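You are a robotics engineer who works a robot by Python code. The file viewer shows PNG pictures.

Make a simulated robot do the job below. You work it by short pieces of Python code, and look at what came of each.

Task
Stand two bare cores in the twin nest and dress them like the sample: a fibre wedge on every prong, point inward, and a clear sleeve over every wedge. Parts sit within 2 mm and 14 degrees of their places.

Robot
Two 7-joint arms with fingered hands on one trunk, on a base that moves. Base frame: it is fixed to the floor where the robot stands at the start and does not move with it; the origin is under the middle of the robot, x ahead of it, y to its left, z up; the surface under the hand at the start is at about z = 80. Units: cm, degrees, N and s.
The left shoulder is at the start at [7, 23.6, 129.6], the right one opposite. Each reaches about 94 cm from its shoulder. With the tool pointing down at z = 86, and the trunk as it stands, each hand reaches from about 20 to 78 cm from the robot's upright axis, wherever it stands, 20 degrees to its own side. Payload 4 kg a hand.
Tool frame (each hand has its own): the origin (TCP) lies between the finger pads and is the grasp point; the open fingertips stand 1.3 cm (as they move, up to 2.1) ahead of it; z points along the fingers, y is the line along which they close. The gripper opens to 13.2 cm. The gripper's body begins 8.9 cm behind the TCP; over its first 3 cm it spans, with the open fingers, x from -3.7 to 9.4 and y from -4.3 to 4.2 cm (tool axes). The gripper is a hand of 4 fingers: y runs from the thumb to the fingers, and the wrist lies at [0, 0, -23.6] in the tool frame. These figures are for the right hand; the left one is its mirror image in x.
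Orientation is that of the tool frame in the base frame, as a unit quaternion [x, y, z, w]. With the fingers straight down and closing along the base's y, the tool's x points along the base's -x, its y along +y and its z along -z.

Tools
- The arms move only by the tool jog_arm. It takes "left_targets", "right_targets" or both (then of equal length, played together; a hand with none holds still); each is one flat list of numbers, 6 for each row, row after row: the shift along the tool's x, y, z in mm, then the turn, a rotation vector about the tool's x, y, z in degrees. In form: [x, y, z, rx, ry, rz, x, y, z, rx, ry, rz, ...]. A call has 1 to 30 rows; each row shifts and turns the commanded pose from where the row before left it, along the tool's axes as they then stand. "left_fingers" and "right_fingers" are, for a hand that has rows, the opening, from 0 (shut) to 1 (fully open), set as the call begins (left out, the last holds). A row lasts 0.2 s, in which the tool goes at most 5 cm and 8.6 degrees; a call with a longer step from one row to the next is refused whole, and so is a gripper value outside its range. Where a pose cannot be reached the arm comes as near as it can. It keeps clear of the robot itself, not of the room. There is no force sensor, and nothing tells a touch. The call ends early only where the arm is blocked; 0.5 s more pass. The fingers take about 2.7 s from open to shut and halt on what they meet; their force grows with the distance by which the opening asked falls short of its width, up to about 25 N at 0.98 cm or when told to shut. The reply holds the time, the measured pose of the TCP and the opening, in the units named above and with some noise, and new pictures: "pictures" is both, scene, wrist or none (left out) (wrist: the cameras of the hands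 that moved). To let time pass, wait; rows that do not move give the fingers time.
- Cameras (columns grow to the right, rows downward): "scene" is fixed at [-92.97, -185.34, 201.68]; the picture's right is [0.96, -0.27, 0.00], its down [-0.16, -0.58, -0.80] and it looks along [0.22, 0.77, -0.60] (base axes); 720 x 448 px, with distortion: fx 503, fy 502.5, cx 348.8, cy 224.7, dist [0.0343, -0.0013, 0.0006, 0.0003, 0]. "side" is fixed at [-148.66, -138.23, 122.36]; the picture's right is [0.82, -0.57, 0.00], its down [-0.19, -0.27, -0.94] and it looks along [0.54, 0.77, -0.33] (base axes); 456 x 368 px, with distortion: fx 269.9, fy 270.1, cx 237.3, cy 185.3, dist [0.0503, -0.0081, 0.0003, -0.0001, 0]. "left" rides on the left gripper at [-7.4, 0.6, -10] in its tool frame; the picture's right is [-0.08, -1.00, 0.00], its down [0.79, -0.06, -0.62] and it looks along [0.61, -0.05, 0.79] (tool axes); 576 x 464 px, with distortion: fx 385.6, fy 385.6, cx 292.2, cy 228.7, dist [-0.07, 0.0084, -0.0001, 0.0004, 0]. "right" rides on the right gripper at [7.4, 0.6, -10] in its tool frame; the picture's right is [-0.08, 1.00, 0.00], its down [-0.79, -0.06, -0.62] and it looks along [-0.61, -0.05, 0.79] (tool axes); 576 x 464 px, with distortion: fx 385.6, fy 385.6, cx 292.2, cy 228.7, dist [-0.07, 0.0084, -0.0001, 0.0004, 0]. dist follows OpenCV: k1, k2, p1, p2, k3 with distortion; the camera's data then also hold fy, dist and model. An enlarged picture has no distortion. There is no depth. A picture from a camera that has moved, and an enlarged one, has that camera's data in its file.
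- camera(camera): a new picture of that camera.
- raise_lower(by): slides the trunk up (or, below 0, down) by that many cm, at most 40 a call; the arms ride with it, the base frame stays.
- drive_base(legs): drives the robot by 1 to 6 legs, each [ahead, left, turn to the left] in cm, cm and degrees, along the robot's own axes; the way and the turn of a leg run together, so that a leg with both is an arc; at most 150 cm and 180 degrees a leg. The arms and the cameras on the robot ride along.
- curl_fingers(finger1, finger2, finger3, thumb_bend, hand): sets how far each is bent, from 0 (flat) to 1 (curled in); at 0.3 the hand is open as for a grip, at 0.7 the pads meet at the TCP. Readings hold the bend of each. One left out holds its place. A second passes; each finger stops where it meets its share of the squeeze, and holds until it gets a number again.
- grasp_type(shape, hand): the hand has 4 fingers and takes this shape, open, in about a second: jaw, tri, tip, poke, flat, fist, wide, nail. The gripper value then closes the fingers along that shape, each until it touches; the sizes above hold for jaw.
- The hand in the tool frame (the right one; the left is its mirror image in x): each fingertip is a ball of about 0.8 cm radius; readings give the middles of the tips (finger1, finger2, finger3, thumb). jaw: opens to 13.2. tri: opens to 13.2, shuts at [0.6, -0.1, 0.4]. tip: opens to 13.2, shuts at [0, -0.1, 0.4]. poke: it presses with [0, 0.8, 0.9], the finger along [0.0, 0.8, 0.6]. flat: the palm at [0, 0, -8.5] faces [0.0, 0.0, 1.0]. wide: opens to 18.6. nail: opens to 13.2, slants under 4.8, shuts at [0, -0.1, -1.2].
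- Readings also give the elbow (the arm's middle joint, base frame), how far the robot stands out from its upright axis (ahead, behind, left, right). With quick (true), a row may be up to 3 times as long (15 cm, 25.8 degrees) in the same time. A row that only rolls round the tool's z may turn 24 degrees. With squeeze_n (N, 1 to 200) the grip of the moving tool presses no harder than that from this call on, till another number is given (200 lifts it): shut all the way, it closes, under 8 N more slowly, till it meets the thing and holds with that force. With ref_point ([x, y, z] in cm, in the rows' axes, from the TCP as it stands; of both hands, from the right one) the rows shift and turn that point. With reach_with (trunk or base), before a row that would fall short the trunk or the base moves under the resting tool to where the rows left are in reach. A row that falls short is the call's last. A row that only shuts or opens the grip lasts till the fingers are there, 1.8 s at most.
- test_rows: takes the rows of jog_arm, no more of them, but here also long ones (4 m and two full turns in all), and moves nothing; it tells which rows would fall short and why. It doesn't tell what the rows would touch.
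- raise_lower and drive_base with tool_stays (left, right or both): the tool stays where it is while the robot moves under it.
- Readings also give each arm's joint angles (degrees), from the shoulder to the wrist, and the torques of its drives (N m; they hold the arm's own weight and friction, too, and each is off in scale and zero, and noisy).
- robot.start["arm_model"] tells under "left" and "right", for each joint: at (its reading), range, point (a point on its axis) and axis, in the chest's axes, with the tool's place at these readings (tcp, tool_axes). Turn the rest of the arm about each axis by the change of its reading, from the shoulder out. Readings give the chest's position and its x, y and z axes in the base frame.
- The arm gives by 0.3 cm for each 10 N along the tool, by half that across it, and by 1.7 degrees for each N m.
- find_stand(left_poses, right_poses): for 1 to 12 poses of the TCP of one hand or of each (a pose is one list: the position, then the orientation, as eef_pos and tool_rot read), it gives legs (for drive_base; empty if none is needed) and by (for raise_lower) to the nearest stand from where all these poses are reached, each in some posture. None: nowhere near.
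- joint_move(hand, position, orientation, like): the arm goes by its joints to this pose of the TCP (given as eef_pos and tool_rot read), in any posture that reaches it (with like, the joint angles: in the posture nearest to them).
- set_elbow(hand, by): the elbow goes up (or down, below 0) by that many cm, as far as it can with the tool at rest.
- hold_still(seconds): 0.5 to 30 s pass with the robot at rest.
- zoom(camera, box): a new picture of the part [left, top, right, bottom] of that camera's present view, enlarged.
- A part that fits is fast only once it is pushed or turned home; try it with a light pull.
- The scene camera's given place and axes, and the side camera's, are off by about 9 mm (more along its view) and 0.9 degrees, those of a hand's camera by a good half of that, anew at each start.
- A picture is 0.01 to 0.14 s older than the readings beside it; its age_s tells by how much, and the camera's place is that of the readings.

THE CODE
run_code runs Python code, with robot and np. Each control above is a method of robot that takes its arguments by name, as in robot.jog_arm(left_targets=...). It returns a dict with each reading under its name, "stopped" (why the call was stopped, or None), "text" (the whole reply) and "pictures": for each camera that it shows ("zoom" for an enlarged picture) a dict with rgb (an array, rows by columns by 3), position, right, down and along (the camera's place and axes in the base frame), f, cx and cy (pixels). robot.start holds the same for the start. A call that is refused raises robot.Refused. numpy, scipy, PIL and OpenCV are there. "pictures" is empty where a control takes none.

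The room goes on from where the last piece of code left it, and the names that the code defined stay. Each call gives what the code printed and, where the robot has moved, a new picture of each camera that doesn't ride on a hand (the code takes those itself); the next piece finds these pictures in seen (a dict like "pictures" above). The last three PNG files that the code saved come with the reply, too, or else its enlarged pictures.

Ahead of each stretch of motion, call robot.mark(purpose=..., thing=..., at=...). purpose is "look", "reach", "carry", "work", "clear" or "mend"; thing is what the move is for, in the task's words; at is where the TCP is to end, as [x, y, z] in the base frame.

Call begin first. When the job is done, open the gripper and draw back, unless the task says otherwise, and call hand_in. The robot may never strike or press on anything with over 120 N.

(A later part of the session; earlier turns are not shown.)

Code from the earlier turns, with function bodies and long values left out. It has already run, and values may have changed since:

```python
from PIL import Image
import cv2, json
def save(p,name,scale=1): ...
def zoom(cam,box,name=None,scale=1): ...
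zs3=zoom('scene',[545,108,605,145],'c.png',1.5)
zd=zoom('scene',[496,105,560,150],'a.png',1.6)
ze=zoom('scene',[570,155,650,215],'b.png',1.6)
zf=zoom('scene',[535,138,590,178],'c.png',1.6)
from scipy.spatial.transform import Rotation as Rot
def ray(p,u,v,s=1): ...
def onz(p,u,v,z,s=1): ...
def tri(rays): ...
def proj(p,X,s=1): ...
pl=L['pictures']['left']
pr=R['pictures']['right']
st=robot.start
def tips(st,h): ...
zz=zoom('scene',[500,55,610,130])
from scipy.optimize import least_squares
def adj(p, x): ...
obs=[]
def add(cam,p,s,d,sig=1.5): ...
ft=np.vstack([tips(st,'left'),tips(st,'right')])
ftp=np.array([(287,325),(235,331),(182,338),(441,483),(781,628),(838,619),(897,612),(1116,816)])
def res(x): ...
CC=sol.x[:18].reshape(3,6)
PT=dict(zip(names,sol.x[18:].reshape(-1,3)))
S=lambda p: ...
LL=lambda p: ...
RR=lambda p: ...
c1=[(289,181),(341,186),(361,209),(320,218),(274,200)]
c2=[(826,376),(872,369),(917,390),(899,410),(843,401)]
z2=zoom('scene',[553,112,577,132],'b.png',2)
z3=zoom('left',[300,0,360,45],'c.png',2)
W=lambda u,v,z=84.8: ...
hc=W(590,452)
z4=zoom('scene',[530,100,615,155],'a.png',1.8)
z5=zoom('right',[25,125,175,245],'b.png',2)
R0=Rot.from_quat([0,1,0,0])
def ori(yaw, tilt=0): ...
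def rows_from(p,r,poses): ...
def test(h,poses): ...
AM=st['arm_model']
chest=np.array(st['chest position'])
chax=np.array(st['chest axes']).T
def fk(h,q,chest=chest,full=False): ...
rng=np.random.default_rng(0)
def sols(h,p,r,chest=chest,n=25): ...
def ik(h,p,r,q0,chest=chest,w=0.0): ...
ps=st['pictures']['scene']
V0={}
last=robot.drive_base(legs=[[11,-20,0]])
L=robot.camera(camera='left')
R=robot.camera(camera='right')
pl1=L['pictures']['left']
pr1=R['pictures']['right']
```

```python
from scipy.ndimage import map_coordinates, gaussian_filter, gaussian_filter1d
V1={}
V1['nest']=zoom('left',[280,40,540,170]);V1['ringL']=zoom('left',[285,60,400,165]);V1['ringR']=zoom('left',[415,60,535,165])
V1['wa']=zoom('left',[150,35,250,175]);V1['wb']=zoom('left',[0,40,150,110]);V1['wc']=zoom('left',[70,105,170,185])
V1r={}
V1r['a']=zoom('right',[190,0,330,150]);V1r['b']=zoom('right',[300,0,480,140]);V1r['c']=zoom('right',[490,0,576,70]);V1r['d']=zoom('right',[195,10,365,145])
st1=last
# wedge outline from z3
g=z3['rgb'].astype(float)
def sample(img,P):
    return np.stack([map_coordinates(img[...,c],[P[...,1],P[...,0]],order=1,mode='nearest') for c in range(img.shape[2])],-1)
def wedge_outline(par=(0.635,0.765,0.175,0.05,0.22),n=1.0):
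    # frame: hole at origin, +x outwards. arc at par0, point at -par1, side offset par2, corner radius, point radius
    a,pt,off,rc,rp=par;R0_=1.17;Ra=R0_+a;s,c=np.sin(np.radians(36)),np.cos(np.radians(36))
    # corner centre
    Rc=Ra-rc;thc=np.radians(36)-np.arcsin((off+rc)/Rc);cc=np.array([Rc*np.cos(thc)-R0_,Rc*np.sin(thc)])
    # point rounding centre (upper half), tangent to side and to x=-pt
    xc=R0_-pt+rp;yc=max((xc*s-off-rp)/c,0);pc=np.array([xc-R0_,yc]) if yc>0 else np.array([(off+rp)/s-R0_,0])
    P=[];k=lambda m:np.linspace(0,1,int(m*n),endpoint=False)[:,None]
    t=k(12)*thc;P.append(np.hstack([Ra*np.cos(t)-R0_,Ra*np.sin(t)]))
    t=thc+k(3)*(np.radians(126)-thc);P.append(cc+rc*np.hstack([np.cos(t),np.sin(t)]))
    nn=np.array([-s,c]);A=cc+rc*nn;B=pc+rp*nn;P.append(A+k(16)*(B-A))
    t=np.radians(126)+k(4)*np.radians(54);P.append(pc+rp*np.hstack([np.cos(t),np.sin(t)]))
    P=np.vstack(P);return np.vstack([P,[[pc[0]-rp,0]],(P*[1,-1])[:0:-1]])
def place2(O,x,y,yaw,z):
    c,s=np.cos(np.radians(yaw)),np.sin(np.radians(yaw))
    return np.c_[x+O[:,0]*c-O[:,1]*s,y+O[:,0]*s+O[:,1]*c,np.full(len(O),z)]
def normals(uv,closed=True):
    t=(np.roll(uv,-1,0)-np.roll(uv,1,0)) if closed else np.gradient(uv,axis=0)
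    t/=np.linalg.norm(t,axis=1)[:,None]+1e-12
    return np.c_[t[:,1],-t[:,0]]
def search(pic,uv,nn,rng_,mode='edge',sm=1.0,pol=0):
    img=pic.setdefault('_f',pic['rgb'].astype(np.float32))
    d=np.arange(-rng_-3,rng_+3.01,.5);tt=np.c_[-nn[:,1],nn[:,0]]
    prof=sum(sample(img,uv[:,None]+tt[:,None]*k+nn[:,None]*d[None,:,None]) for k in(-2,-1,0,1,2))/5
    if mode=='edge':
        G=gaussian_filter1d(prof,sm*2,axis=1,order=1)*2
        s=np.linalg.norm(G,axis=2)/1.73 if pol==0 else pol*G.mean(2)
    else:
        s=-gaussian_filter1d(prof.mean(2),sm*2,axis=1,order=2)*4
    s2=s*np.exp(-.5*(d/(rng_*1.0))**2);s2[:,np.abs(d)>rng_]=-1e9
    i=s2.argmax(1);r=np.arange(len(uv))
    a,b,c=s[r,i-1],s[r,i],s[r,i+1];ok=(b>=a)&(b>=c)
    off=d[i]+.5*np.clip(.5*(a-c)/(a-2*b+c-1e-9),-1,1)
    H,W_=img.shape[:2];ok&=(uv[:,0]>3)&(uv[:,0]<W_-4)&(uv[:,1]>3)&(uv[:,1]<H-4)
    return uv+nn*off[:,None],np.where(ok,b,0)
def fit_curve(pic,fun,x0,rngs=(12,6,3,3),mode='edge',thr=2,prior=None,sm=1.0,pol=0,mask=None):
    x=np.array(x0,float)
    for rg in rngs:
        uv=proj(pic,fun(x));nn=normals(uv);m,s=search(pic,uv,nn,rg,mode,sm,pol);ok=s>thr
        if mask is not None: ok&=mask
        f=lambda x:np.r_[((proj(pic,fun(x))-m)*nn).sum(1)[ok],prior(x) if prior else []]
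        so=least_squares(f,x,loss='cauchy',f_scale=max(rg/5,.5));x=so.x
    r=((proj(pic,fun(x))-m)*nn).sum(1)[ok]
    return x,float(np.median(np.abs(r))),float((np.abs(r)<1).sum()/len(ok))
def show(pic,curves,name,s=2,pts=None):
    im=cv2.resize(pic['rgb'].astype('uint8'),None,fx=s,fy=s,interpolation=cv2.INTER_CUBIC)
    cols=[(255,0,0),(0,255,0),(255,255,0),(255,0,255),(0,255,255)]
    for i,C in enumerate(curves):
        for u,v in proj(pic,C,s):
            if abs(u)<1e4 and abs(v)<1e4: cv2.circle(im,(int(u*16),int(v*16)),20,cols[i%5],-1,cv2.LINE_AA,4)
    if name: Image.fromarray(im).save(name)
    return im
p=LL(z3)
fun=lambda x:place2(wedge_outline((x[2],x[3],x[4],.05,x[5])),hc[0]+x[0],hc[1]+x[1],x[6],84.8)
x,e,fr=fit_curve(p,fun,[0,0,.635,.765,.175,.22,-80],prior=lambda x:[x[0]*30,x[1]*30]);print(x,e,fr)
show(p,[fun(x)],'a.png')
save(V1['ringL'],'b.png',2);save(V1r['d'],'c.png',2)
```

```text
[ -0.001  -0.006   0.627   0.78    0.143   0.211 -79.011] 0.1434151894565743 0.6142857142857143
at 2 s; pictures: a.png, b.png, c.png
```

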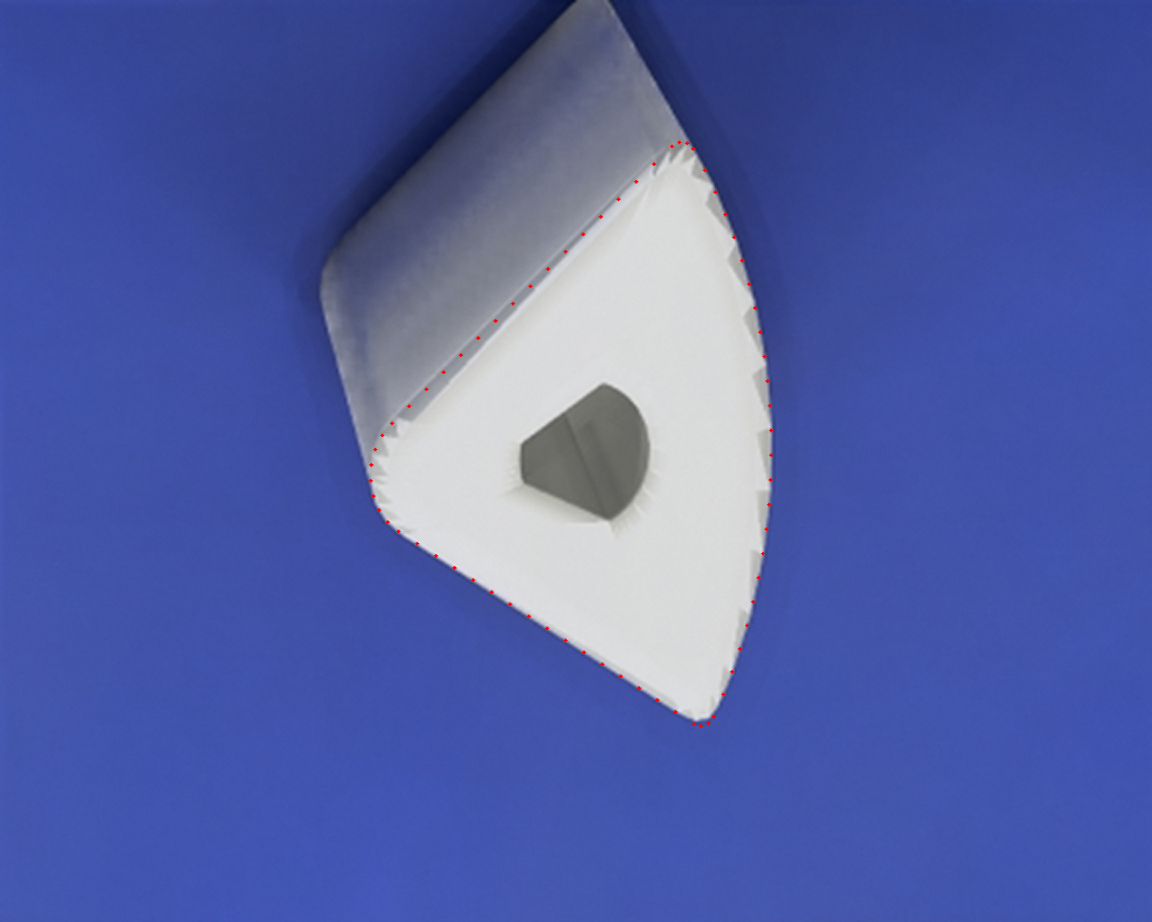

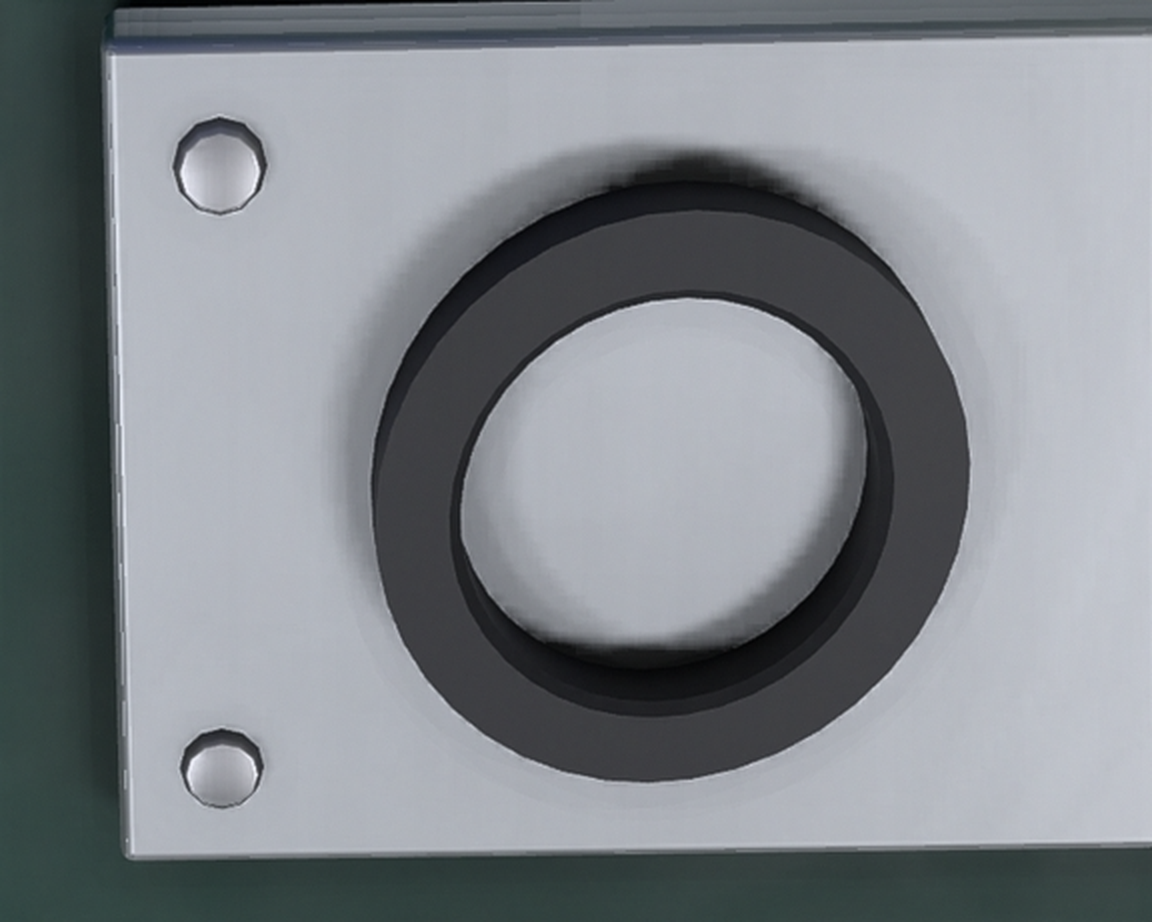

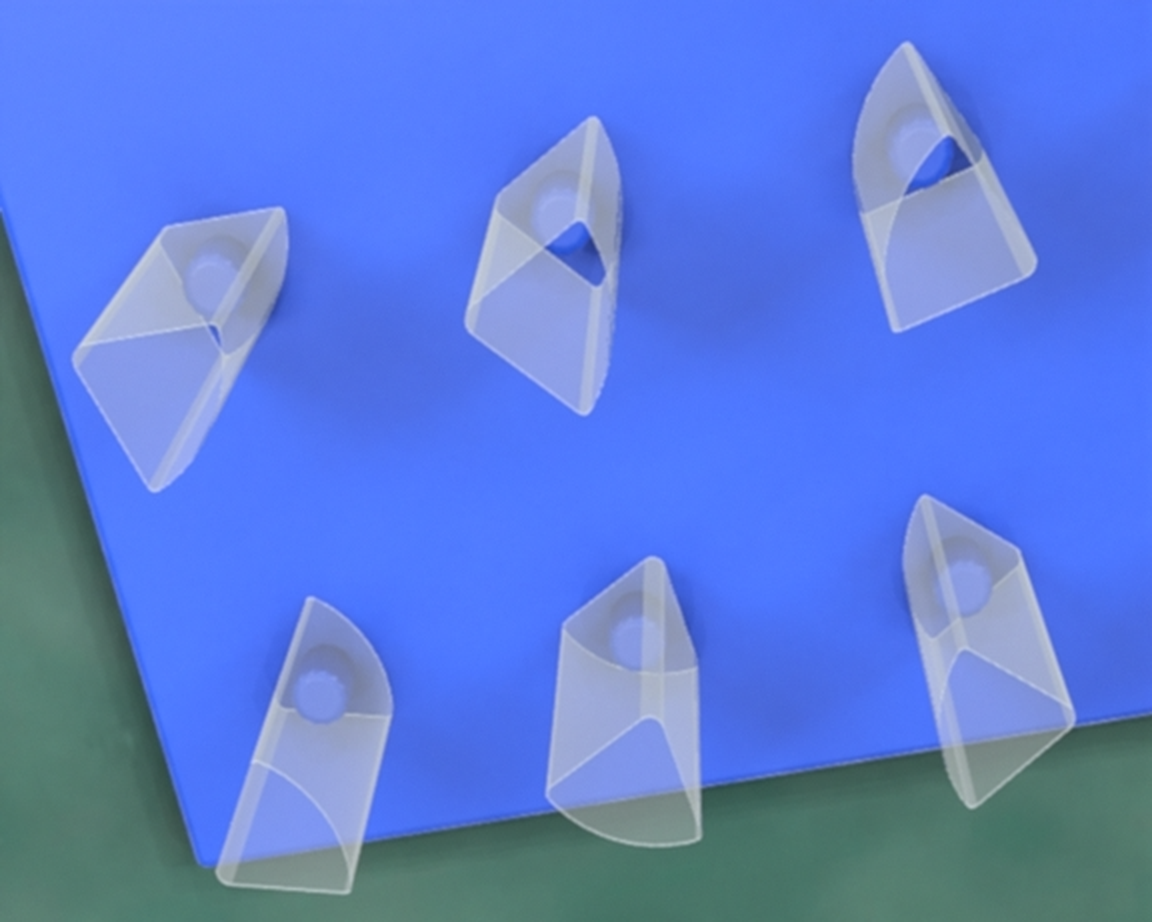

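```python
def T(p,R):
    M=np.eye(4);M[:3,:3]=R.as_matrix() if isinstance(R,Rot) else R;M[:3,3]=p;return M
def D(x): return T(x[:3],Rot.from_rotvec(np.radians(x[3:6])))
def unD(M): return np.r_[M[:3,3],np.degrees(Rot.from_matrix(M[:3,:3]).as_rotvec())]
inv=np.linalg.inv
def tf(M,X): return np.asarray(X)@M[:3,:3].T+M[:3,3]
def camT(p):
    Rm=np.stack([p['right'],p['down'],p['along']],1);U,_,Vt=np.linalg.svd(Rm);return T(p['position'],U@Vt)
def withT(p,M):
    p.setdefault('_f',p['rgb'].astype(np.float32))
    q=dict(p);q['position']=M[:3,3].copy();q['right'],q['down'],q['along']=M[:3,:3].T;return q
def mnom(sg):
    pos=np.array([7.4*sg,0.577,-10]);al=np.array([0,0,-.5])-pos;al/=np.linalg.norm(al)
    r=np.array([-0.0777,0.997*sg,0]);r-=al*(r@al);r/=np.linalg.norm(r)
    return T(pos,np.stack([r,np.cross(al,r),al],1))
MN={'left':mnom(-1),'right':mnom(1),'scene':np.eye(4)}
print(unD(camT(pl)@inv(MN['left'])),unD(camT(pr)@inv(MN['right'])),unD(camT(pl1)@inv(MN['left'])))
MC={'scene':CC[0].copy(),'left':CC[1].copy(),'right':CC[2].copy()}
VIEWS={} # name -> dict(cam,Tr,d,obs{pt:(x,y,sig)})
def newview(n,cam,p): VIEWS[n]=dict(cam=cam,Tr=camT(p)@inv(MN[cam]),d=np.zeros(6),obs={})
def viewT(n): v=VIEWS[n];return v['Tr']@D(v['d'])@MN[v['cam']]@D(MC[v['cam']])
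def VP(n,p): return withT(p,viewT(n))
def addobs(n,p,name,u,v,s=1,sig=1.0):
    o,d=ray(p,u,v,s);dc=np.linalg.solve(np.stack([p['right'],p['down'],p['along']],1),d)
    VIEWS[n]['obs'][name]=(dc[0]/dc[2],dc[1]/dc[2],np.hypot(sig/s/p['f'],1e-4 if VIEWS[n]['cam']!='scene' else 3e-5))
newview('S','scene',zf);newview('L0','left',pl);newview('R0','right',pr);newview('L1','left',pl1);newview('R1','right',pr1)
for cam,p,s,k,u,v,sig in obs: addobs(dict(scene='S',left='L0',right='R0')[cam],p,k,u,v,s,sig)
for k,a in dict(s3=(220,172),s2=(222,773)).items(): addobs('L1',V1['ringL'],k,*a,2,1.5)
for k,a in dict(s4=(1034,156),s1=(993,293),wb1=(487,339),sb1=(1085,333),w5=(394,295),w4=(274,298),w10=(366,144),w9=(232,149),w8=(103,156),wb3=(454,33)).items(): addobs('L1',pl1,k,*a,2,1.5)
for k,a in dict(w10=(853,426),w9=(749,353),w8=(641,282),w7=(539,214),w6=(443,147),wb3=(962,574)).items(): addobs('S',zd,k,*a,1.6,2)
for k,a in dict(s4=(1054,93),nc4=(1030,120),sb2=(370,8)).items(): addobs('R1',pr1,k,*a,2,1.5)
for k,a in dict(p5=(211,279),p4=(559,212),p3=(919,150)).items(): addobs('R1',V1r['d'],k,*a,2,2.5)
for k,a in dict(p5=(410,338),p4=(708,290),p3=(1014,240),sb2=(118,76)).items(): addobs('R0',z5,k,*a,2,2.5)
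for k,a in dict(p4=(615,487),p5=(727,567)).items(): addobs('S',ze,k,*a,1.6,3)
for k,(u,v) in enumerate(ftp): addobs('S',zz,'ft%d'%k,u,v,2,4)
FIX={'ft%d'%k:ft[k] for k in range(8)}
for k,z in dict(w6=84.8,w7=84.8,w8=84.8,w9=84.8,w10=84.8,wb3=80.6,p4=81.85,p5=81.85).items():
    x,y,_=VIEWS['S']['obs'][k];M=viewT('S');d=M[:3,:3]@[x,y,1];PT[k]=M[:3,3]+d*(z-M[2,3])/d[2]
GROUPS={'w':['w%d'%i for i in range(1,11)],'s':['s1','s2','s3','s4'],'p':['p1','p2','p3','p4','p5'],'t':['t1','t2','t3','t4','t5'],'r':['rL','rR']}
from scipy.sparse import lil_matrix
def BA(verbose=True,only=None):
    vs=[n for n in VIEWS if VIEWS[n]['cam']!='scene'];cams=['scene','left','right']
    nm=sorted({k for v in VIEWS.values() for k in v['obs'] if k in PT});ix={k:i for i,k in enumerate(nm)}
    pre={n:([k for k in v['obs'] if k in ix or k in FIX]) for n,v in VIEWS.items()}
    def unpack(x):
        for i,c in enumerate(cams): MC[c]=x[6*i:6*i+6].copy()
        for i,n in enumerate(vs): VIEWS[n]['d']=x[18+6*i:24+6*i].copy()
        return x[18+6*len(vs):].reshape(-1,3)
    def f(x,split=False):
        X=unpack(x);r={}
        for n,v in VIEWS.items():
            ks=pre[n]
            if not ks: continue
            P=tf(inv(viewT(n)),[X[ix[k]] if k in ix else FIX[k] for k in ks]);O=np.array([v['obs'][k] for k in ks])
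            r[n]=((P[:,:2]/P[:,2:]-O[:,:2])/O[:,2:]).ravel()
        if split: return r
        r=list(r.values())+[MC['scene']/np.array([.9,.9,1.5,.9,.9,.9]),MC['left']/.4,MC['right']/.4]+[VIEWS[n]['d']/np.array([.06,.06,.06,.12,.12,.12]) for n in vs]
        for g in GROUPS.values():
            z=np.array([X[ix[k],2] for k in g if k in ix])
            if len(z)>1: r.append((z-z.mean())/.005)
        return np.concatenate(r)
    x0=np.r_[np.ravel([MC[c] for c in cams]),np.ravel([VIEWS[n]['d'] for n in vs]),np.ravel([PT[k] for k in nm])]
    so=least_squares(f,x0,loss='soft_l1',f_scale=2,x_scale='jac',max_nfev=30)
    r=f(so.x,True);X=unpack(so.x)
    for k in nm: PT[k]=X[ix[k]].copy()
    if verbose:
        for c in cams: print(c,MC[c])
        for n in r:
            if only is None or n in only: print(n,VIEWS[n]['d'],'rms %.2f'%np.sqrt(np.mean(r[n]**2)),[pre[n][i//2] for i in np.where(np.abs(r[n])>3)[0]])
BA()
def circ(c,r,n=48):
    t=np.linspace(0,2*np.pi,n,endpoint=False);return np.c_[c[0]+r*np.cos(t),c[1]+r*np.sin(t),np.full(n,c[2])]
for k in PT:print(k,PT[k],end='; ')
```

```text
[  47.837    7.022  103.266   -0.146 -179.872   -0.156] [ 45.959 -33.605 109.637   0.001 179.946   0.017] [  58.81   -12.376  103.357    0.175 -179.706   -0.229]
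scene [ 0.694  0.236  0.379 -1.61   0.279  0.404]
left [-0.065 -0.083 -0.169  0.245 -0.128 -0.089]
right [-0.02   0.236 -0.766  0.207  0.017 -0.384]
S [0. 0. 0. 0. 0. 0.] rms 0.42 []
L0 [ 0.026  0.026 -0.028 -0.016  0.036 -0.022] rms 0.36 []
R0 [ 0.018 -0.006 -0.011 -0.001  0.044 -0.003] rms 0.44 []
L1 [-0.03  -0.024  0.026  0.002 -0.056  0.022] rms 0.30 []
R1 [-0.014  0.006 -0.002  0.017 -0.019 -0.023] rms 0.57 []
k1 [ 70.942 -34.801  82.923]; k2 [ 70.098 -26.507  82.878]; k4 [ 77.597 -34.191  83.008]; nc1 [ 51.775 -32.494  81.193]; nc2 [ 49.856 -12.656  81.163]; nc3 [ 58.192 -11.857  81.228]; nc4 [ 60.058 -31.649  81.307]; p1 [ 55.453 -39.701  81.989]; p2 [ 55.938 -44.662  81.989]; p3 [ 56.405 -49.565  81.989]; s1 [ 52.689 -31.353  81.479]; s2 [ 50.936 -13.691  81.478]; s3 [ 57.075 -13.087  81.478]; s4 [ 58.828 -30.741  81.478]; sb1 [ 50.791 -37.195  80.819]; sb2 [ 53.312 -62.772  80.815]; t1 [ 72.753 -30.83   89.851]; t2 [ 73.043 -29.523  89.851]; t3 [ 74.384 -29.377  89.851]; t4 [ 74.937 -30.615  89.851]; t5 [ 73.91  -31.513  89.851]; w1 [50.088 14.876 84.951]; w2 [50.567  9.89  84.951]; w3 [51.008  4.913 84.951]; w4 [51.474 -0.038 84.951]; w5 [51.972 -4.987 84.951]; wb1 [47.861 -8.346 80.774]; wb2 [45.346 17.311 80.823]; w6 [55.993 15.426 84.951]; w7 [56.409 10.488 84.951]; w8 [56.953  5.568 84.951]; w9 [57.499  0.575 84.952]; w10 [57.942 -4.355 84.951]; wb3 [61.136 -6.971 80.826]; p4 [ 56.857 -54.523  81.989]; p5 [ 57.357 -59.473  81.989];
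at 2 s; pictures: none, as the robot has not moved
```

```python
robot.mark(purpose='reach',thing='bare core',at=[70,0.8,92])
last=robot.grasp_type(shape='tip',hand='left')
print(last['text'])
save(robot.camera(camera='left')['pictures']['left'],'l.png',1.5)
```

```text
clock: 3.2
left_eef_pos: [58.81, -12.3, 103.42]
left_tool_rot: [-0.001, 1.0, 0.0, -0.001]
left_grip_width: 13.21
left_shape: tip
left_bend: [0.06, 0.3, 0.06, 0.25]
left_fingertips: [[-2.3, 9.79, -0.83], [-0.03, 7.43, 0.53], [2.21, 9.8, -0.81], [0.04, -7.62, 0.31]]
left_joint angles: [111.9, 21.6, -108.1, 108.5, -74.3, 16.1, -94.1]
left_joint torques: [18.55, 1.19, 5.45, -3.1, 0.08, -0.29, 0.18]
left_elbow: [49.4, 14.33, 140.9]
right_eef_pos: [56.94, -52.81, 109.69]
right_tool_rot: [-0.001, 1.0, 0.001, -0.001]
right_grip_width: 13.18
right_shape: jaw
right_bend: [0.3, 0.3, 0.3, 0.3]
right_fingertips: [[2.29, 7.42, 0.53], [0.0, 7.42, 0.48], [-2.36, 7.4, 0.45], [0.01, -7.51, 0.41]]
right_joint angles: [-32.3, 130.2, 34.3, 118.1, -68.6, 26.3, 56.0]
right_joint torques: [14.47, 7.17, 7.16, -3.62, 0.16, 0.03, -0.07]
right_elbow: [32.84, -68.56, 148.38]
trunk travel left (down, up): [-77.5, 16.5]
robot x, y, heading: [11.05, -19.4, -0.3]
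stands out: [58.0, 28.8, 40.3, 57.5]
chest position: [11.4, -19.57, 129.42]
chest axes: [[1.0, 0.0019, -0.0033], [-0.0019, 1.0, 0.0009], [0.0033, -0.0008, 1.0]]
at 3 s; pictures: scene, side, l.png
```

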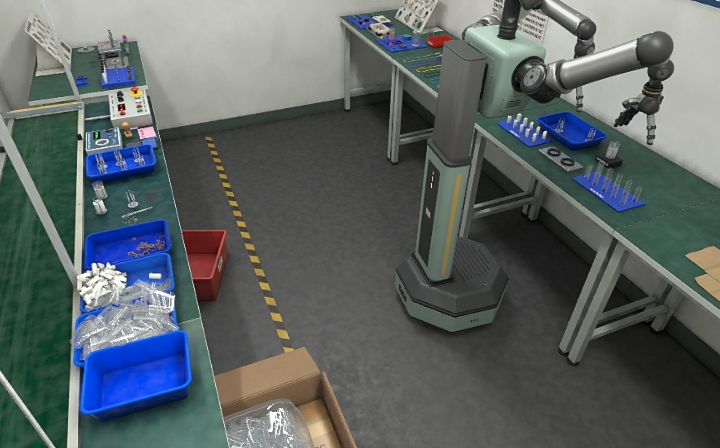

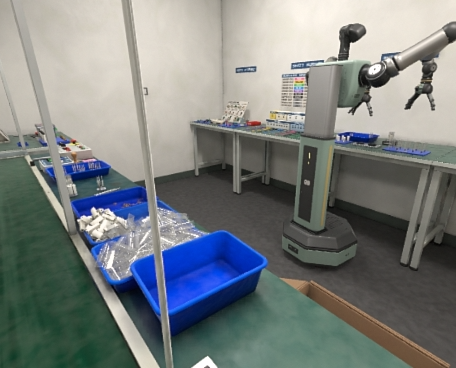

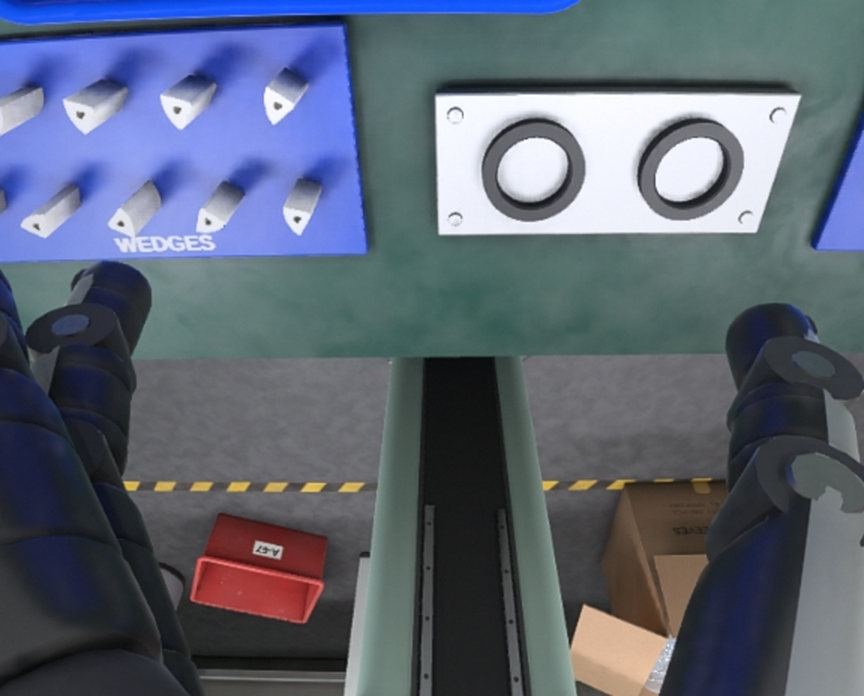

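```python
def RotS(s): return Rot.from_euler('z',s[3],degrees=True)*R0*Rot.from_rotvec(np.radians([s[4],s[5],0]))
def TS(s): return T(s[:3],RotS(s))
def toS(M,yaw_near=0):
    Rr=Rot.from_matrix(M[:3,:3])
    so=least_squares(lambda x:(RotS([0,0,0,*x]).inv()*Rr).as_rotvec(),[np.degrees(np.arctan2(-M[0,1],M[1,1])),0,0])
    x=so.x;x[0]+=360*np.round((yaw_near-x[0])/360);return np.r_[M[:3,3],x]
def readS(h,r=None):
    r=r or last;return toS(T(r[h+'_eef_pos'],Rot.from_quat(r[h+'_tool_rot'])),CUR[h][3])
CUR={'left':np.array([58.83,-12.35,103.38,0.1,0,0]),'right':np.array([56.98,-52.9,109.65,0.1,0,0])}
def plan(s0,wps,v=4.0,w=8.0,blend=0.0,nmin=1):
    # wps: list of states; returns states row by row, eased at both ends
    P=np.array([s0]+[np.array(w_,float) for w_ in wps])
    v=np.broadcast_to(v,len(wps))
    dur=[max(np.linalg.norm(b[:3]-a[:3])/vv,np.linalg.norm(b[3:]-a[3:])/w,1e-3) for a,b,vv in zip(P,P[1:],v)]
    tt=np.r_[0,np.cumsum(dur)];Tt=tt[-1]
    n=max(int(np.ceil(Tt+min(1.2,Tt))),nmin)
    ws=np.ones(n)
    if n>=3: ws[0]=.5;ws[-1]=.35
    t=np.cumsum(ws)/ws.sum()*Tt
    return [np.array([np.interp(x,tt,P[:,k]) for k in range(6)]) for x in t]
def rows_of(s0,ss): return rows_from(np.array(s0[:3]),RotS(s0),[(s[:3],RotS(s)) for s in ss])
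LOG=[]
def go(h,wps,fingers=None,v=4.0,w=8.0,squeeze=None,nmin=1,pad=0,quiet=False):
    global last
    ss=plan(CUR[h],wps,v,w,nmin=nmin);ss+= [ss[-1]]*pad
    while ss:
        part,ss=ss[:30],ss[30:]
        kw={h+'_targets':rows_of(CUR[h],part)}
        if fingers is not None: kw[h+'_fingers']=float(fingers)
        if squeeze is not None: kw['squeeze_n']=squeeze
        last=robot.jog_arm(**kw);fingers=None
        CUR[h]=part[-1].copy()
        if last['stopped']: print('STOPPED',last['stopped'],last['text']);raise RuntimeError('stopped')
    rs=readS(h);LOG.append((h,CUR[h].copy(),rs))
    if not quiet: print(h,'cmd',CUR[h].round(2),'read-cmd',(rs-CUR[h]).round(2),'w',last[h+'_grip_width'],'j',last[h+'_joint angles'],'t',last['clock'])
    if np.linalg.norm(rs[:3]-CUR[h][:3])>.6: print(last['text'])
def tst(h,wps): print(robot.test_rows(**{h+'_targets':rows_of(CUR[h],[np.array(w,float) for w in wps])})['text'])
Sp=lambda p:VP('S',p)
for c in (c1,c2):
    P=np.array([onz(Sp(zs3),*a,87.3,1.5) for a in c]);m=P.mean(0);print(m,np.degrees(np.angle(np.sum(np.exp(5j*np.angle((P-m)@[1,1j,0])))))/5)
tst('left',[[70,.8,91.5,-12.4,0,0],[70,.8,86,-12.4,0,0],[70,.8,95,-12.4,0,0],[55.3,-26.7,95,-12.4,0,0],[55.3,-26.7,86,-12.4,0,0],[55.3,-26.7,95,-12.4,0,0],[77.3,-12.5,92,-19,0,-12],[77.3,-12.5,86,-19,0,-12]])
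```

```text
[69.983  0.811 87.3  ] 23.47163493524164
[ 77.349 -12.505  87.3  ] -19.234982514463912
every row is in reach
left fingertips at the last pose, as now bent (base frame): [[82.4, -3.8, 87.3], [79.8, -5.5, 85.5], [78.2, -2.4, 86.4], [74.9, -19.6, 85.7]]
at 3 s; pictures: scene, side
```

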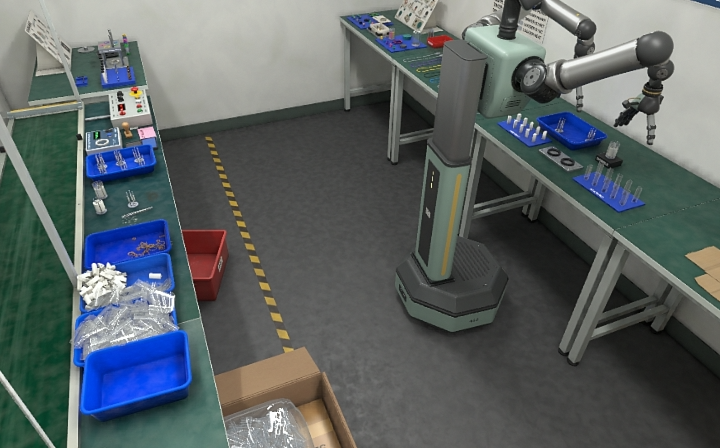

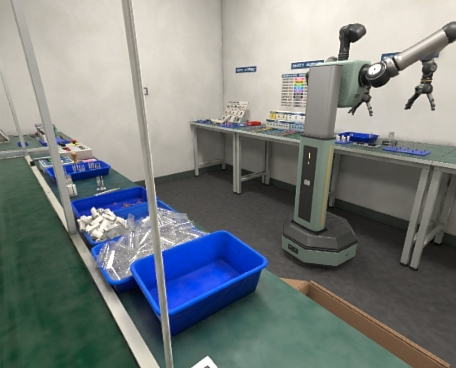

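```python
robot.mark(purpose='reach',thing='bare core',at=[70.46,0.7,86.5])
go('left',[[69,-0.8,94,-11,0,0],[70.46,0.7,90.5,-12.5,0,0]],fingers=0.25,v=[3.5,2])
print(last['left_fingertips'],last['left_bend'])
pA=robot.camera(camera='left')['pictures']['left'];save(pA,'l.png',1.5)
def zoomat(cam,X,half,name=None,scale=2,M=None):
    p=robot.camera(camera=cam)['pictures'][cam]
    q=withT(p,camT(p)@D(MC[cam]) if M is None else M)
    u,v=proj(q,X).mean(0);H,W_=p['rgb'].shape[:2];hv=half*H/W_
    u=np.clip(u,half,W_-half);v=np.clip(v,hv,H-hv)
    return zoom(cam,[round(u-half),round(v-hv),round(u+half),round(v+hv)],name,scale)
zA=zoomat('left',[70,.8,84.5],110,'a.png')
zB=zoomat('scene',[70,.8,90],40,'b.png',1.5)
```

```text
left cmd [ 70.46   0.7   90.5  -12.5    0.     0.  ] read-cmd [0.01 0.09 0.14 0.21 0.15 0.33] w 3.61 j [101.7, 25.9, -125.7, 83.0, -60.8, 14.2, -135.2] t 5.5
[[-2.37, 10.3, -1.16], [0.01, 1.97, 0.34], [2.36, 10.35, -1.24], [0.01, -3.06, 0.28]] [0.0, 0.63, 0.0, 0.57]
at 6 s; pictures: scene, side, l.png, a.png, b.png
```

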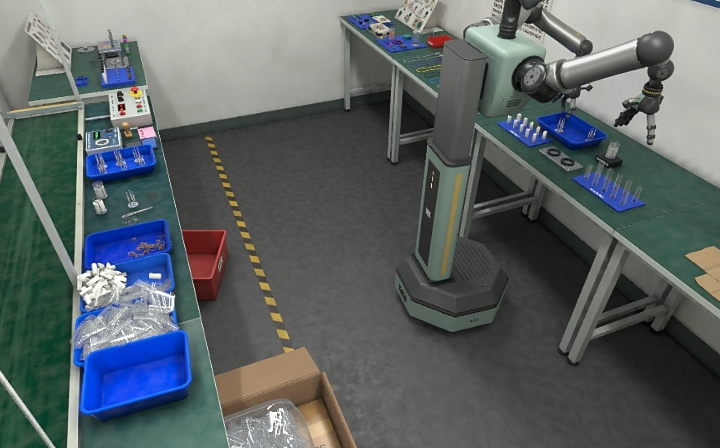

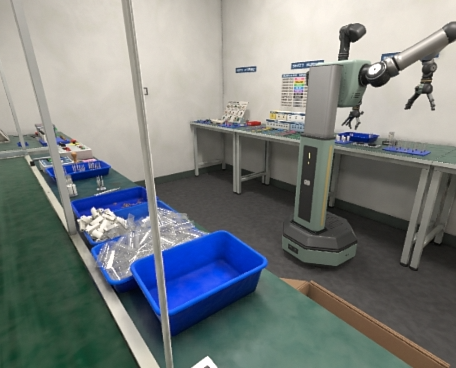

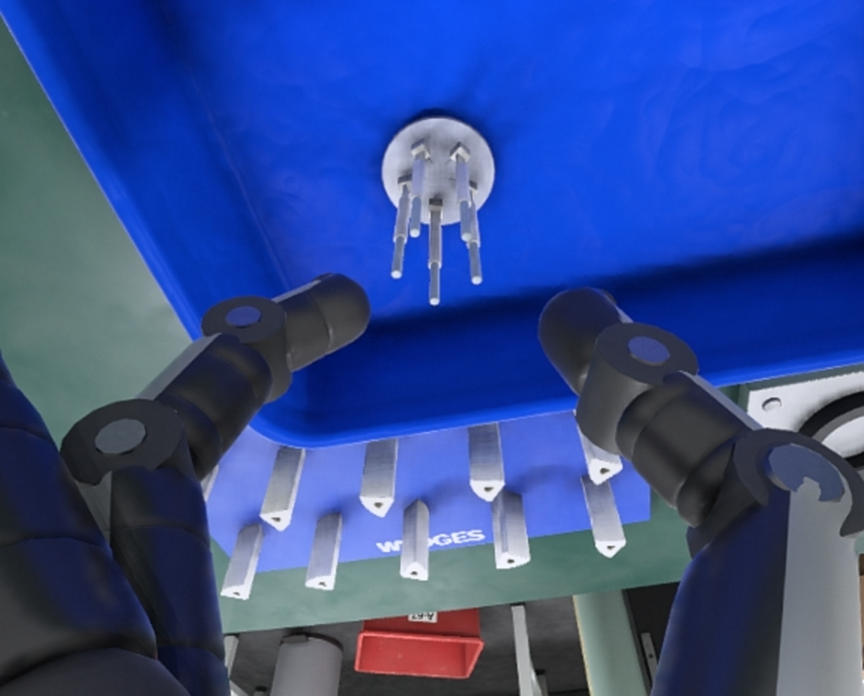

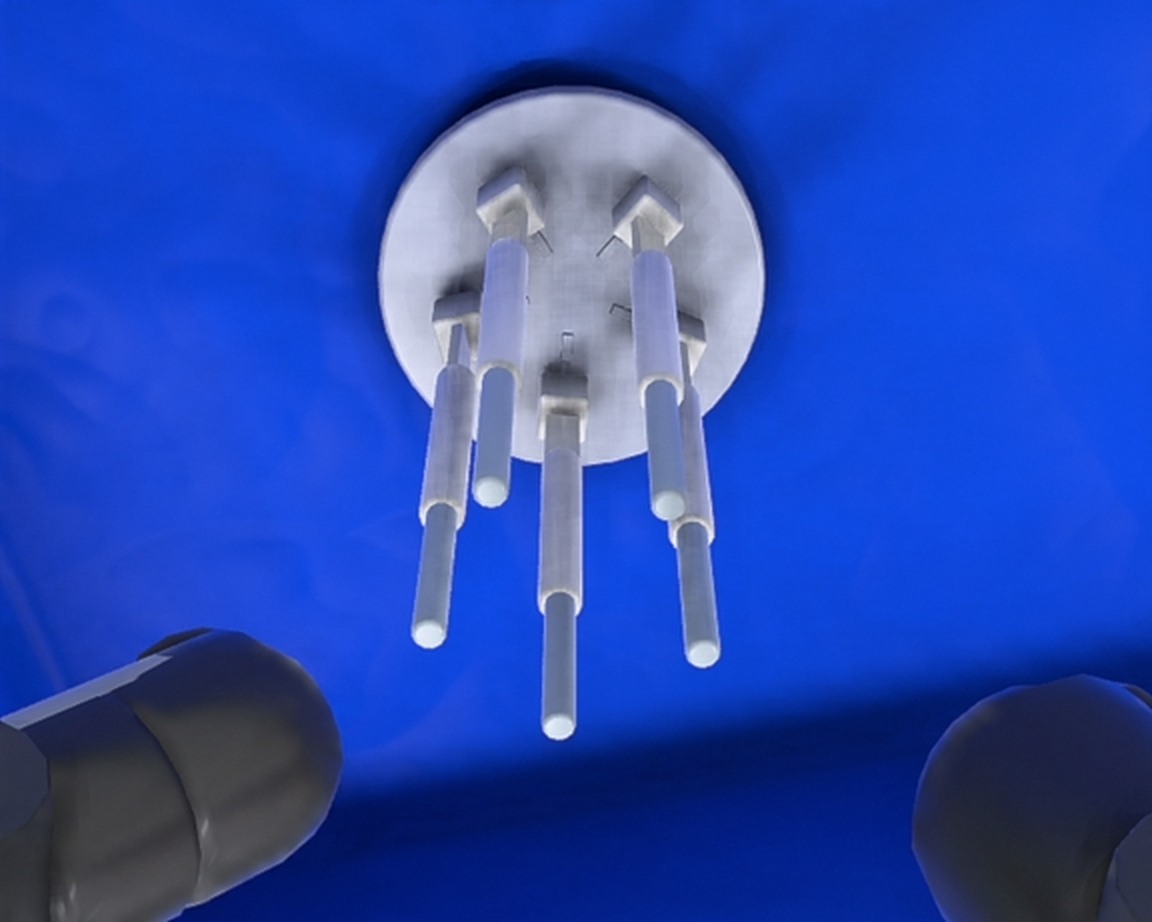

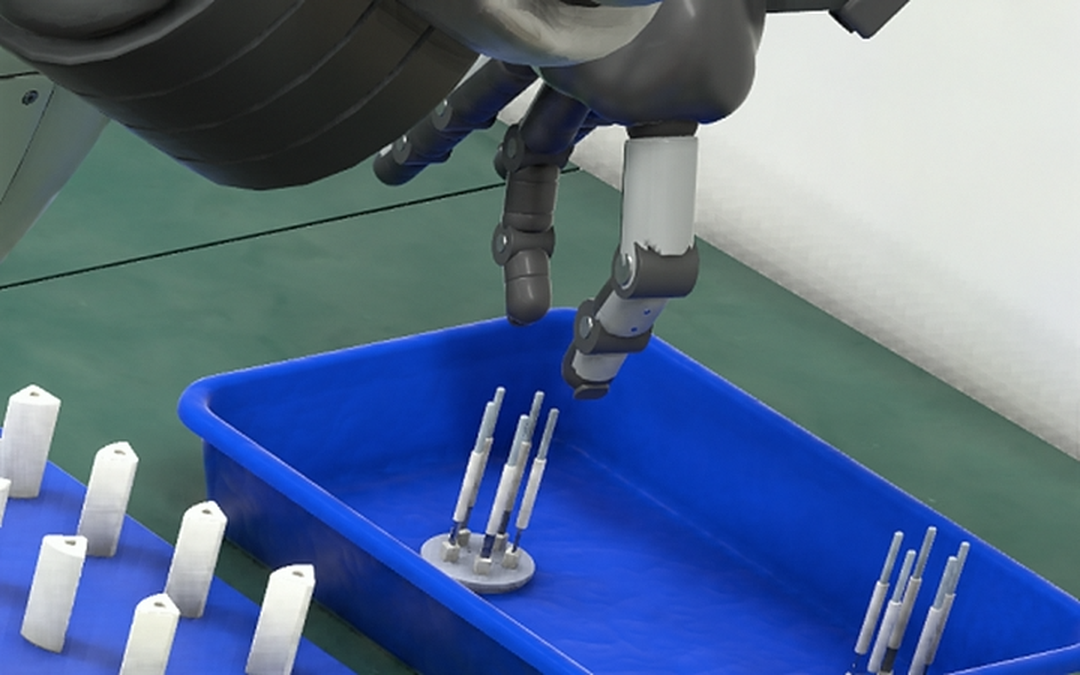

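```python
zW=zoom('left',[135,270,435,415],'a.png',2.5)
zW1=zoom('left',[135,275,275,410]);zW2=zoom('left',[295,275,435,385]);zs3b=zoom('left',[480,240,576,310],'b.png',1.5)
newview('L2','left',pA)
for k,a in zip(['a0','a1','a2','a3','a4'],[(429,634),(490,492),(668,505),(703,654),(559,727)]): addobs('L2',zA,k,*a,2,1.5)
for k,a in zip(['a0','a1','a2','a3','a4'],[(594,320),(685,329),(718,369),(648,384),(570,353)]):
    addobs('S',z2,k,*a,2,2);PT[k]=onz(Sp(z2),*a,87.3,2)
GROUPS['a']=['a0','a1','a2','a3','a4']
p=VP('L2',pA)
print(proj(p,tf(VIEWS['L2']['Tr'],np.array(last['left_fingertips'])),1.5))
print(proj(VP('L2',zW),[PT['w%d'%i] for i in range(1,11)],2.5).round(0))
print(proj(VP('L2',zA),[PT['a%d'%i] for i in range(5)],2).round(0))
```

```text
[[-112.386  234.222]
 [ 354.223  320.984]
 [ -17.009  421.911]
 [ 578.08   337.027]]
[[ 101.  839.]
 [ 378.  803.]
 [ 669.  767.]
 [ 972.  729.]
 [1291.  687.]
 [ -76.  643.]
 [ 232.  600.]
 [ 554.  550.]
 [ 900.  495.]
 [1263.  443.]]
[[429. 659.]
 [489. 516.]
 [668. 531.]
 [702. 679.]
 [556. 752.]]
at 6 s; pictures: a.png, b.png
```

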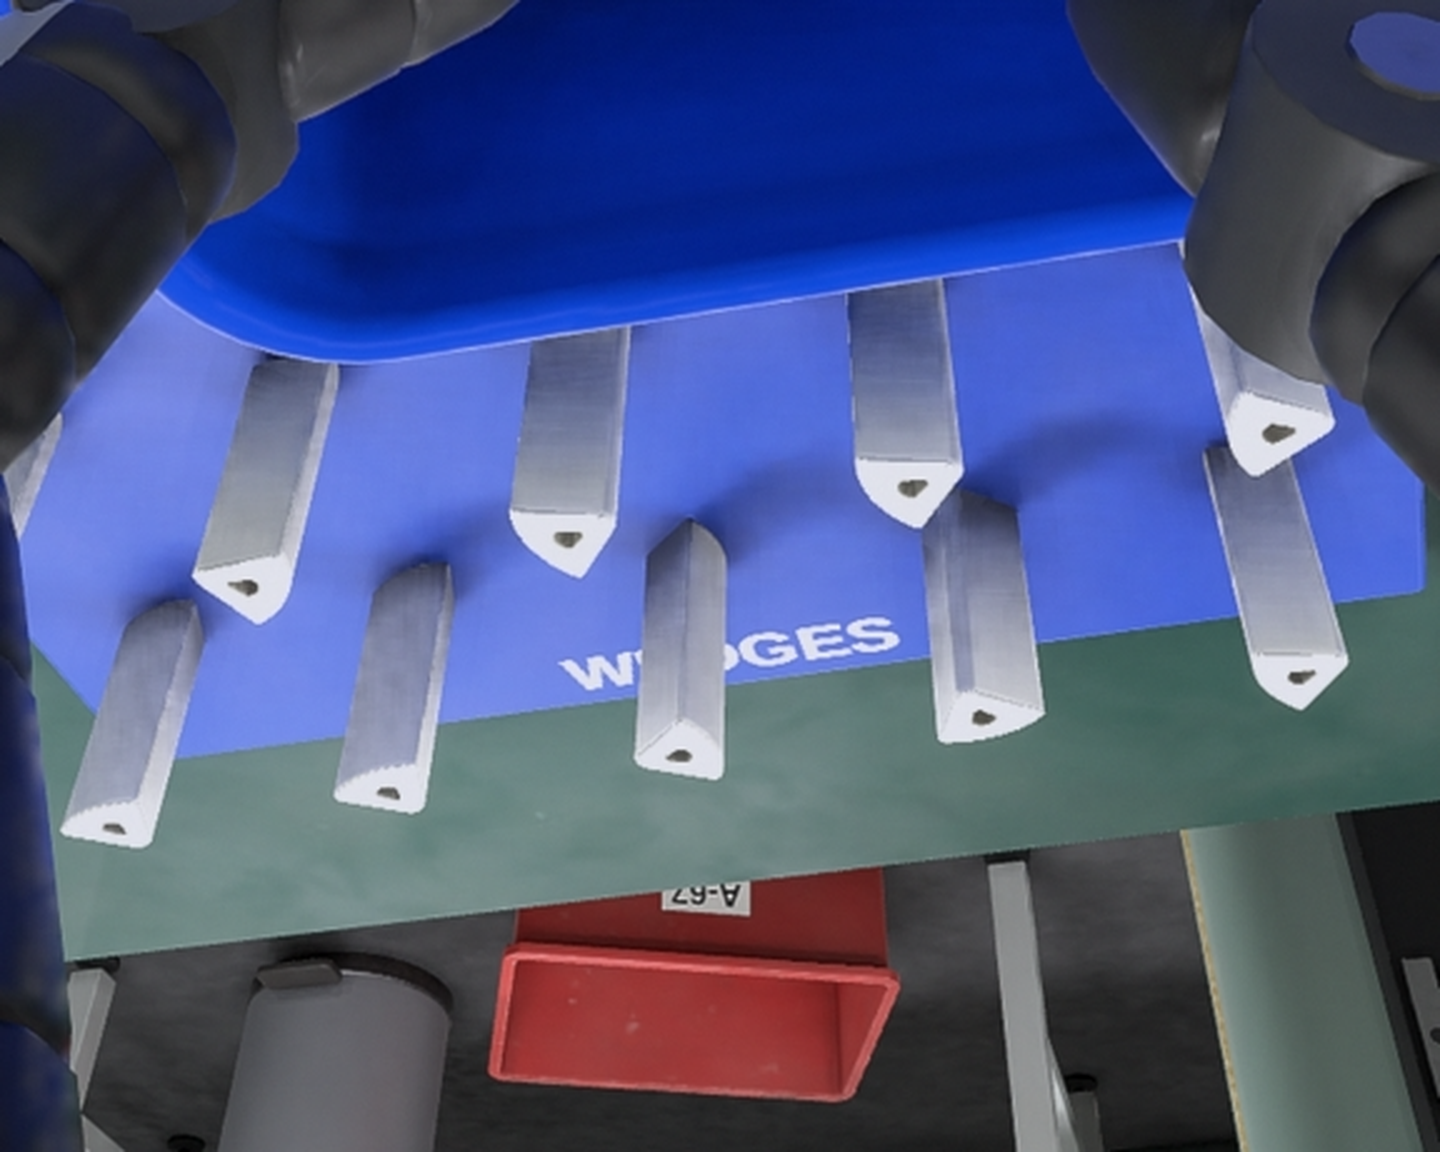

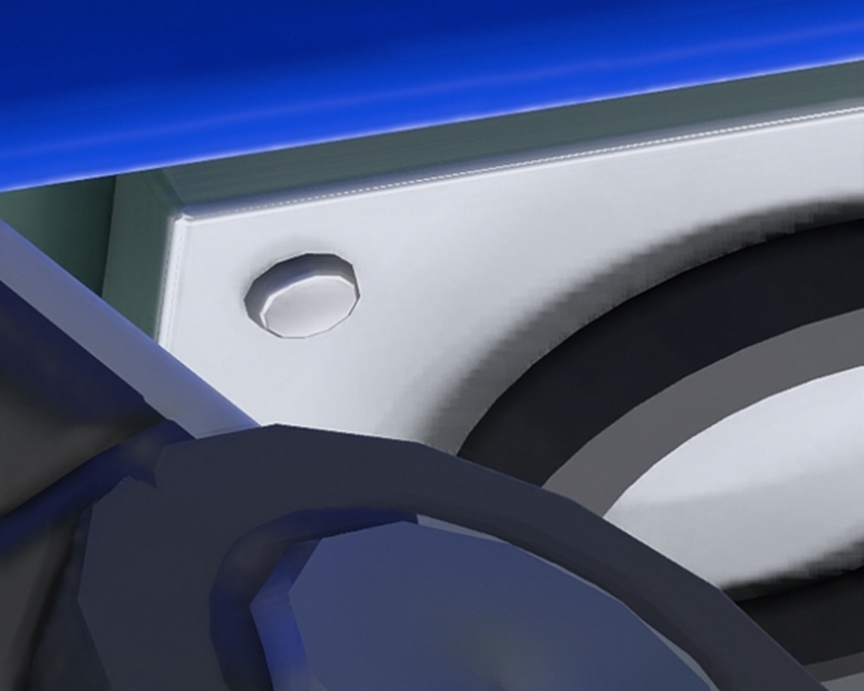

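```python
pA2=robot.camera(camera='left')['pictures']['left']
zA2=zoomat('left',[70,.8,84.5],110)
print(pA['position'],zA['position'],zW['position'],pA2['position'],pA['age_s'],zA['age_s'],pA2['age_s'])
print(np.abs(zA2['rgb'].astype(float)-zA['rgb']).mean(),np.abs(pA2['rgb'].astype(float)-pA['rgb']).mean())
newview('L2','left',zW)
for k,a in zip(['a0','a1','a2','a3','a4'],[(429,634),(490,492),(668,505),(703,654),(559,727)]): addobs('L2',zA,k,*a,2,1.5)
for k,a in dict(w1=(114,828),w2=(388,793),w3=(680,755),w4=(983,717),w5=(1301,677),w7=(244,587),w8=(568,539),w9=(913,487),w10=(1278,432)).items(): addobs('L2',zW,k,*a,2.5,2)
addobs('L2',zs3b,'s3',310,305,1.5,2)
BA()
print([PT['a%d'%i] for i in range(5)])
def sphere_outline(pic,c,r,n=72):
    o=np.array(pic['position']);d=c-o;Ld=np.linalg.norm(d);d=d/Ld
    e1=np.cross(pic['down'],d);e1/=np.linalg.norm(e1);e2=np.cross(d,e1)
    t=np.linspace(0,2*np.pi,n,endpoint=False)[:,None];rr=r*np.sqrt(1-r*r/Ld**2)
    return c-d*r*r/Ld+rr*(np.cos(t)*e1+np.sin(t)*e2)
zF=zoom('left',[170,120,430,310])
def toolpic(p,h): return withT(p,MN[h]@D(MC[h]))
q=toolpic(zF,'left')
show(q,[sphere_outline(q,np.array(last['left_fingertips'][i]),.8) for i in(1,3)],'a.png')
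```

```text
[ 77.79  -0.33 100.5 ] [ 77.79  -0.33 100.5 ] [ 77.79  -0.33 100.5 ] [ 77.79  -0.33 100.5 ] 0.13 0.13 0.13
0.8112823371093436 2.2155746128671776
scene [ 0.527  0.153  0.175 -1.633  0.293  0.433]
left [ 0.127  0.098 -0.178  0.046 -0.188  0.007]
right [-0.255  0.205 -1.012  0.281 -0.05  -0.367]
S [0. 0. 0. 0. 0. 0.] rms 0.42 []
L0 [-0.008  0.02  -0.025  0.013 -0.007 -0.041] rms 0.47 []
R0 [ 0.013 -0.008 -0.012 -0.006  0.036 -0.   ] rms 0.42 []
L1 [-0.037 -0.073  0.033  0.048 -0.075 -0.001] rms 0.29 []
R1 [-0.008  0.003 -0.002  0.022 -0.007 -0.024] rms 0.56 []
L2 [ 0.045  0.043 -0.012 -0.079  0.078  0.055] rms 0.24 []
[array([69.811,  1.873, 87.343]), array([70.971,  1.188, 87.344]), array([70.674, -0.123, 87.343]), array([69.323, -0.252, 87.343]), array([68.788,  0.987, 87.343])]
at 6 s; pictures: a.png
```

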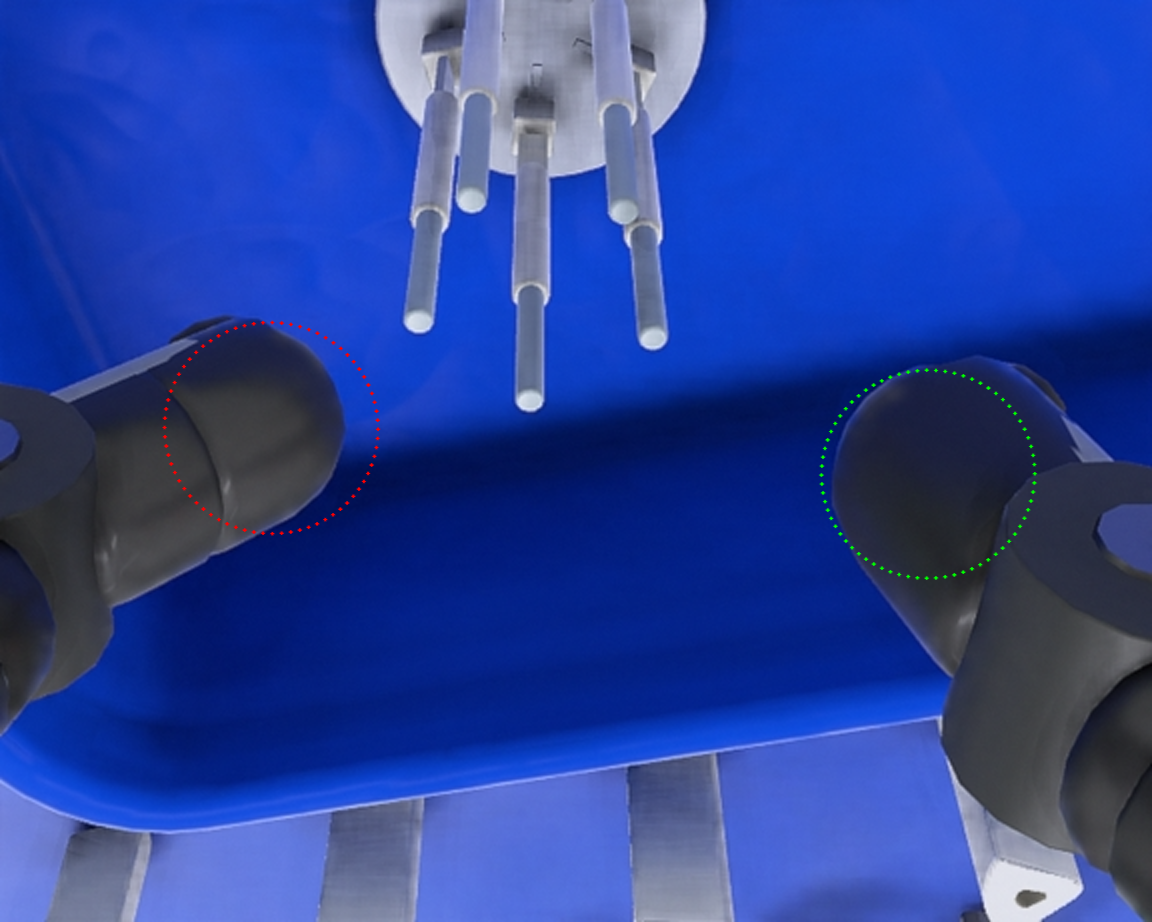

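```python
for z in (84,84.5,85,85.5):
    a=[onz(VP('L1',pl1),u,v,z,2) for u,v in[(100,34),(700,19)]]
    b=[onz(VP('L2',zW),u,v,z,2.5) for u,v in[(420,356),(1170,241)]]
    c=[onz(Sp(z4),u,v,z,1.8) for u,v in[(200,303),(600,580)]]
    f=lambda a:np.interp(0,[a[1][1],a[0][1]],[a[1][0],a[0][0]])
    print(z,f(a),f(b),f(c))
```

```text
84 61.18586569402665 60.234835255112216 64.22074471687809
84.5 61.255986561485855 60.75900983496857 63.49688236160246
85 61.32610742894505 61.28318441482492 62.77302000632686
85.5 61.396228296404246 61.80735899468128 62.04915765105121
at 6 s; pictures: none, as the robot has not moved
```

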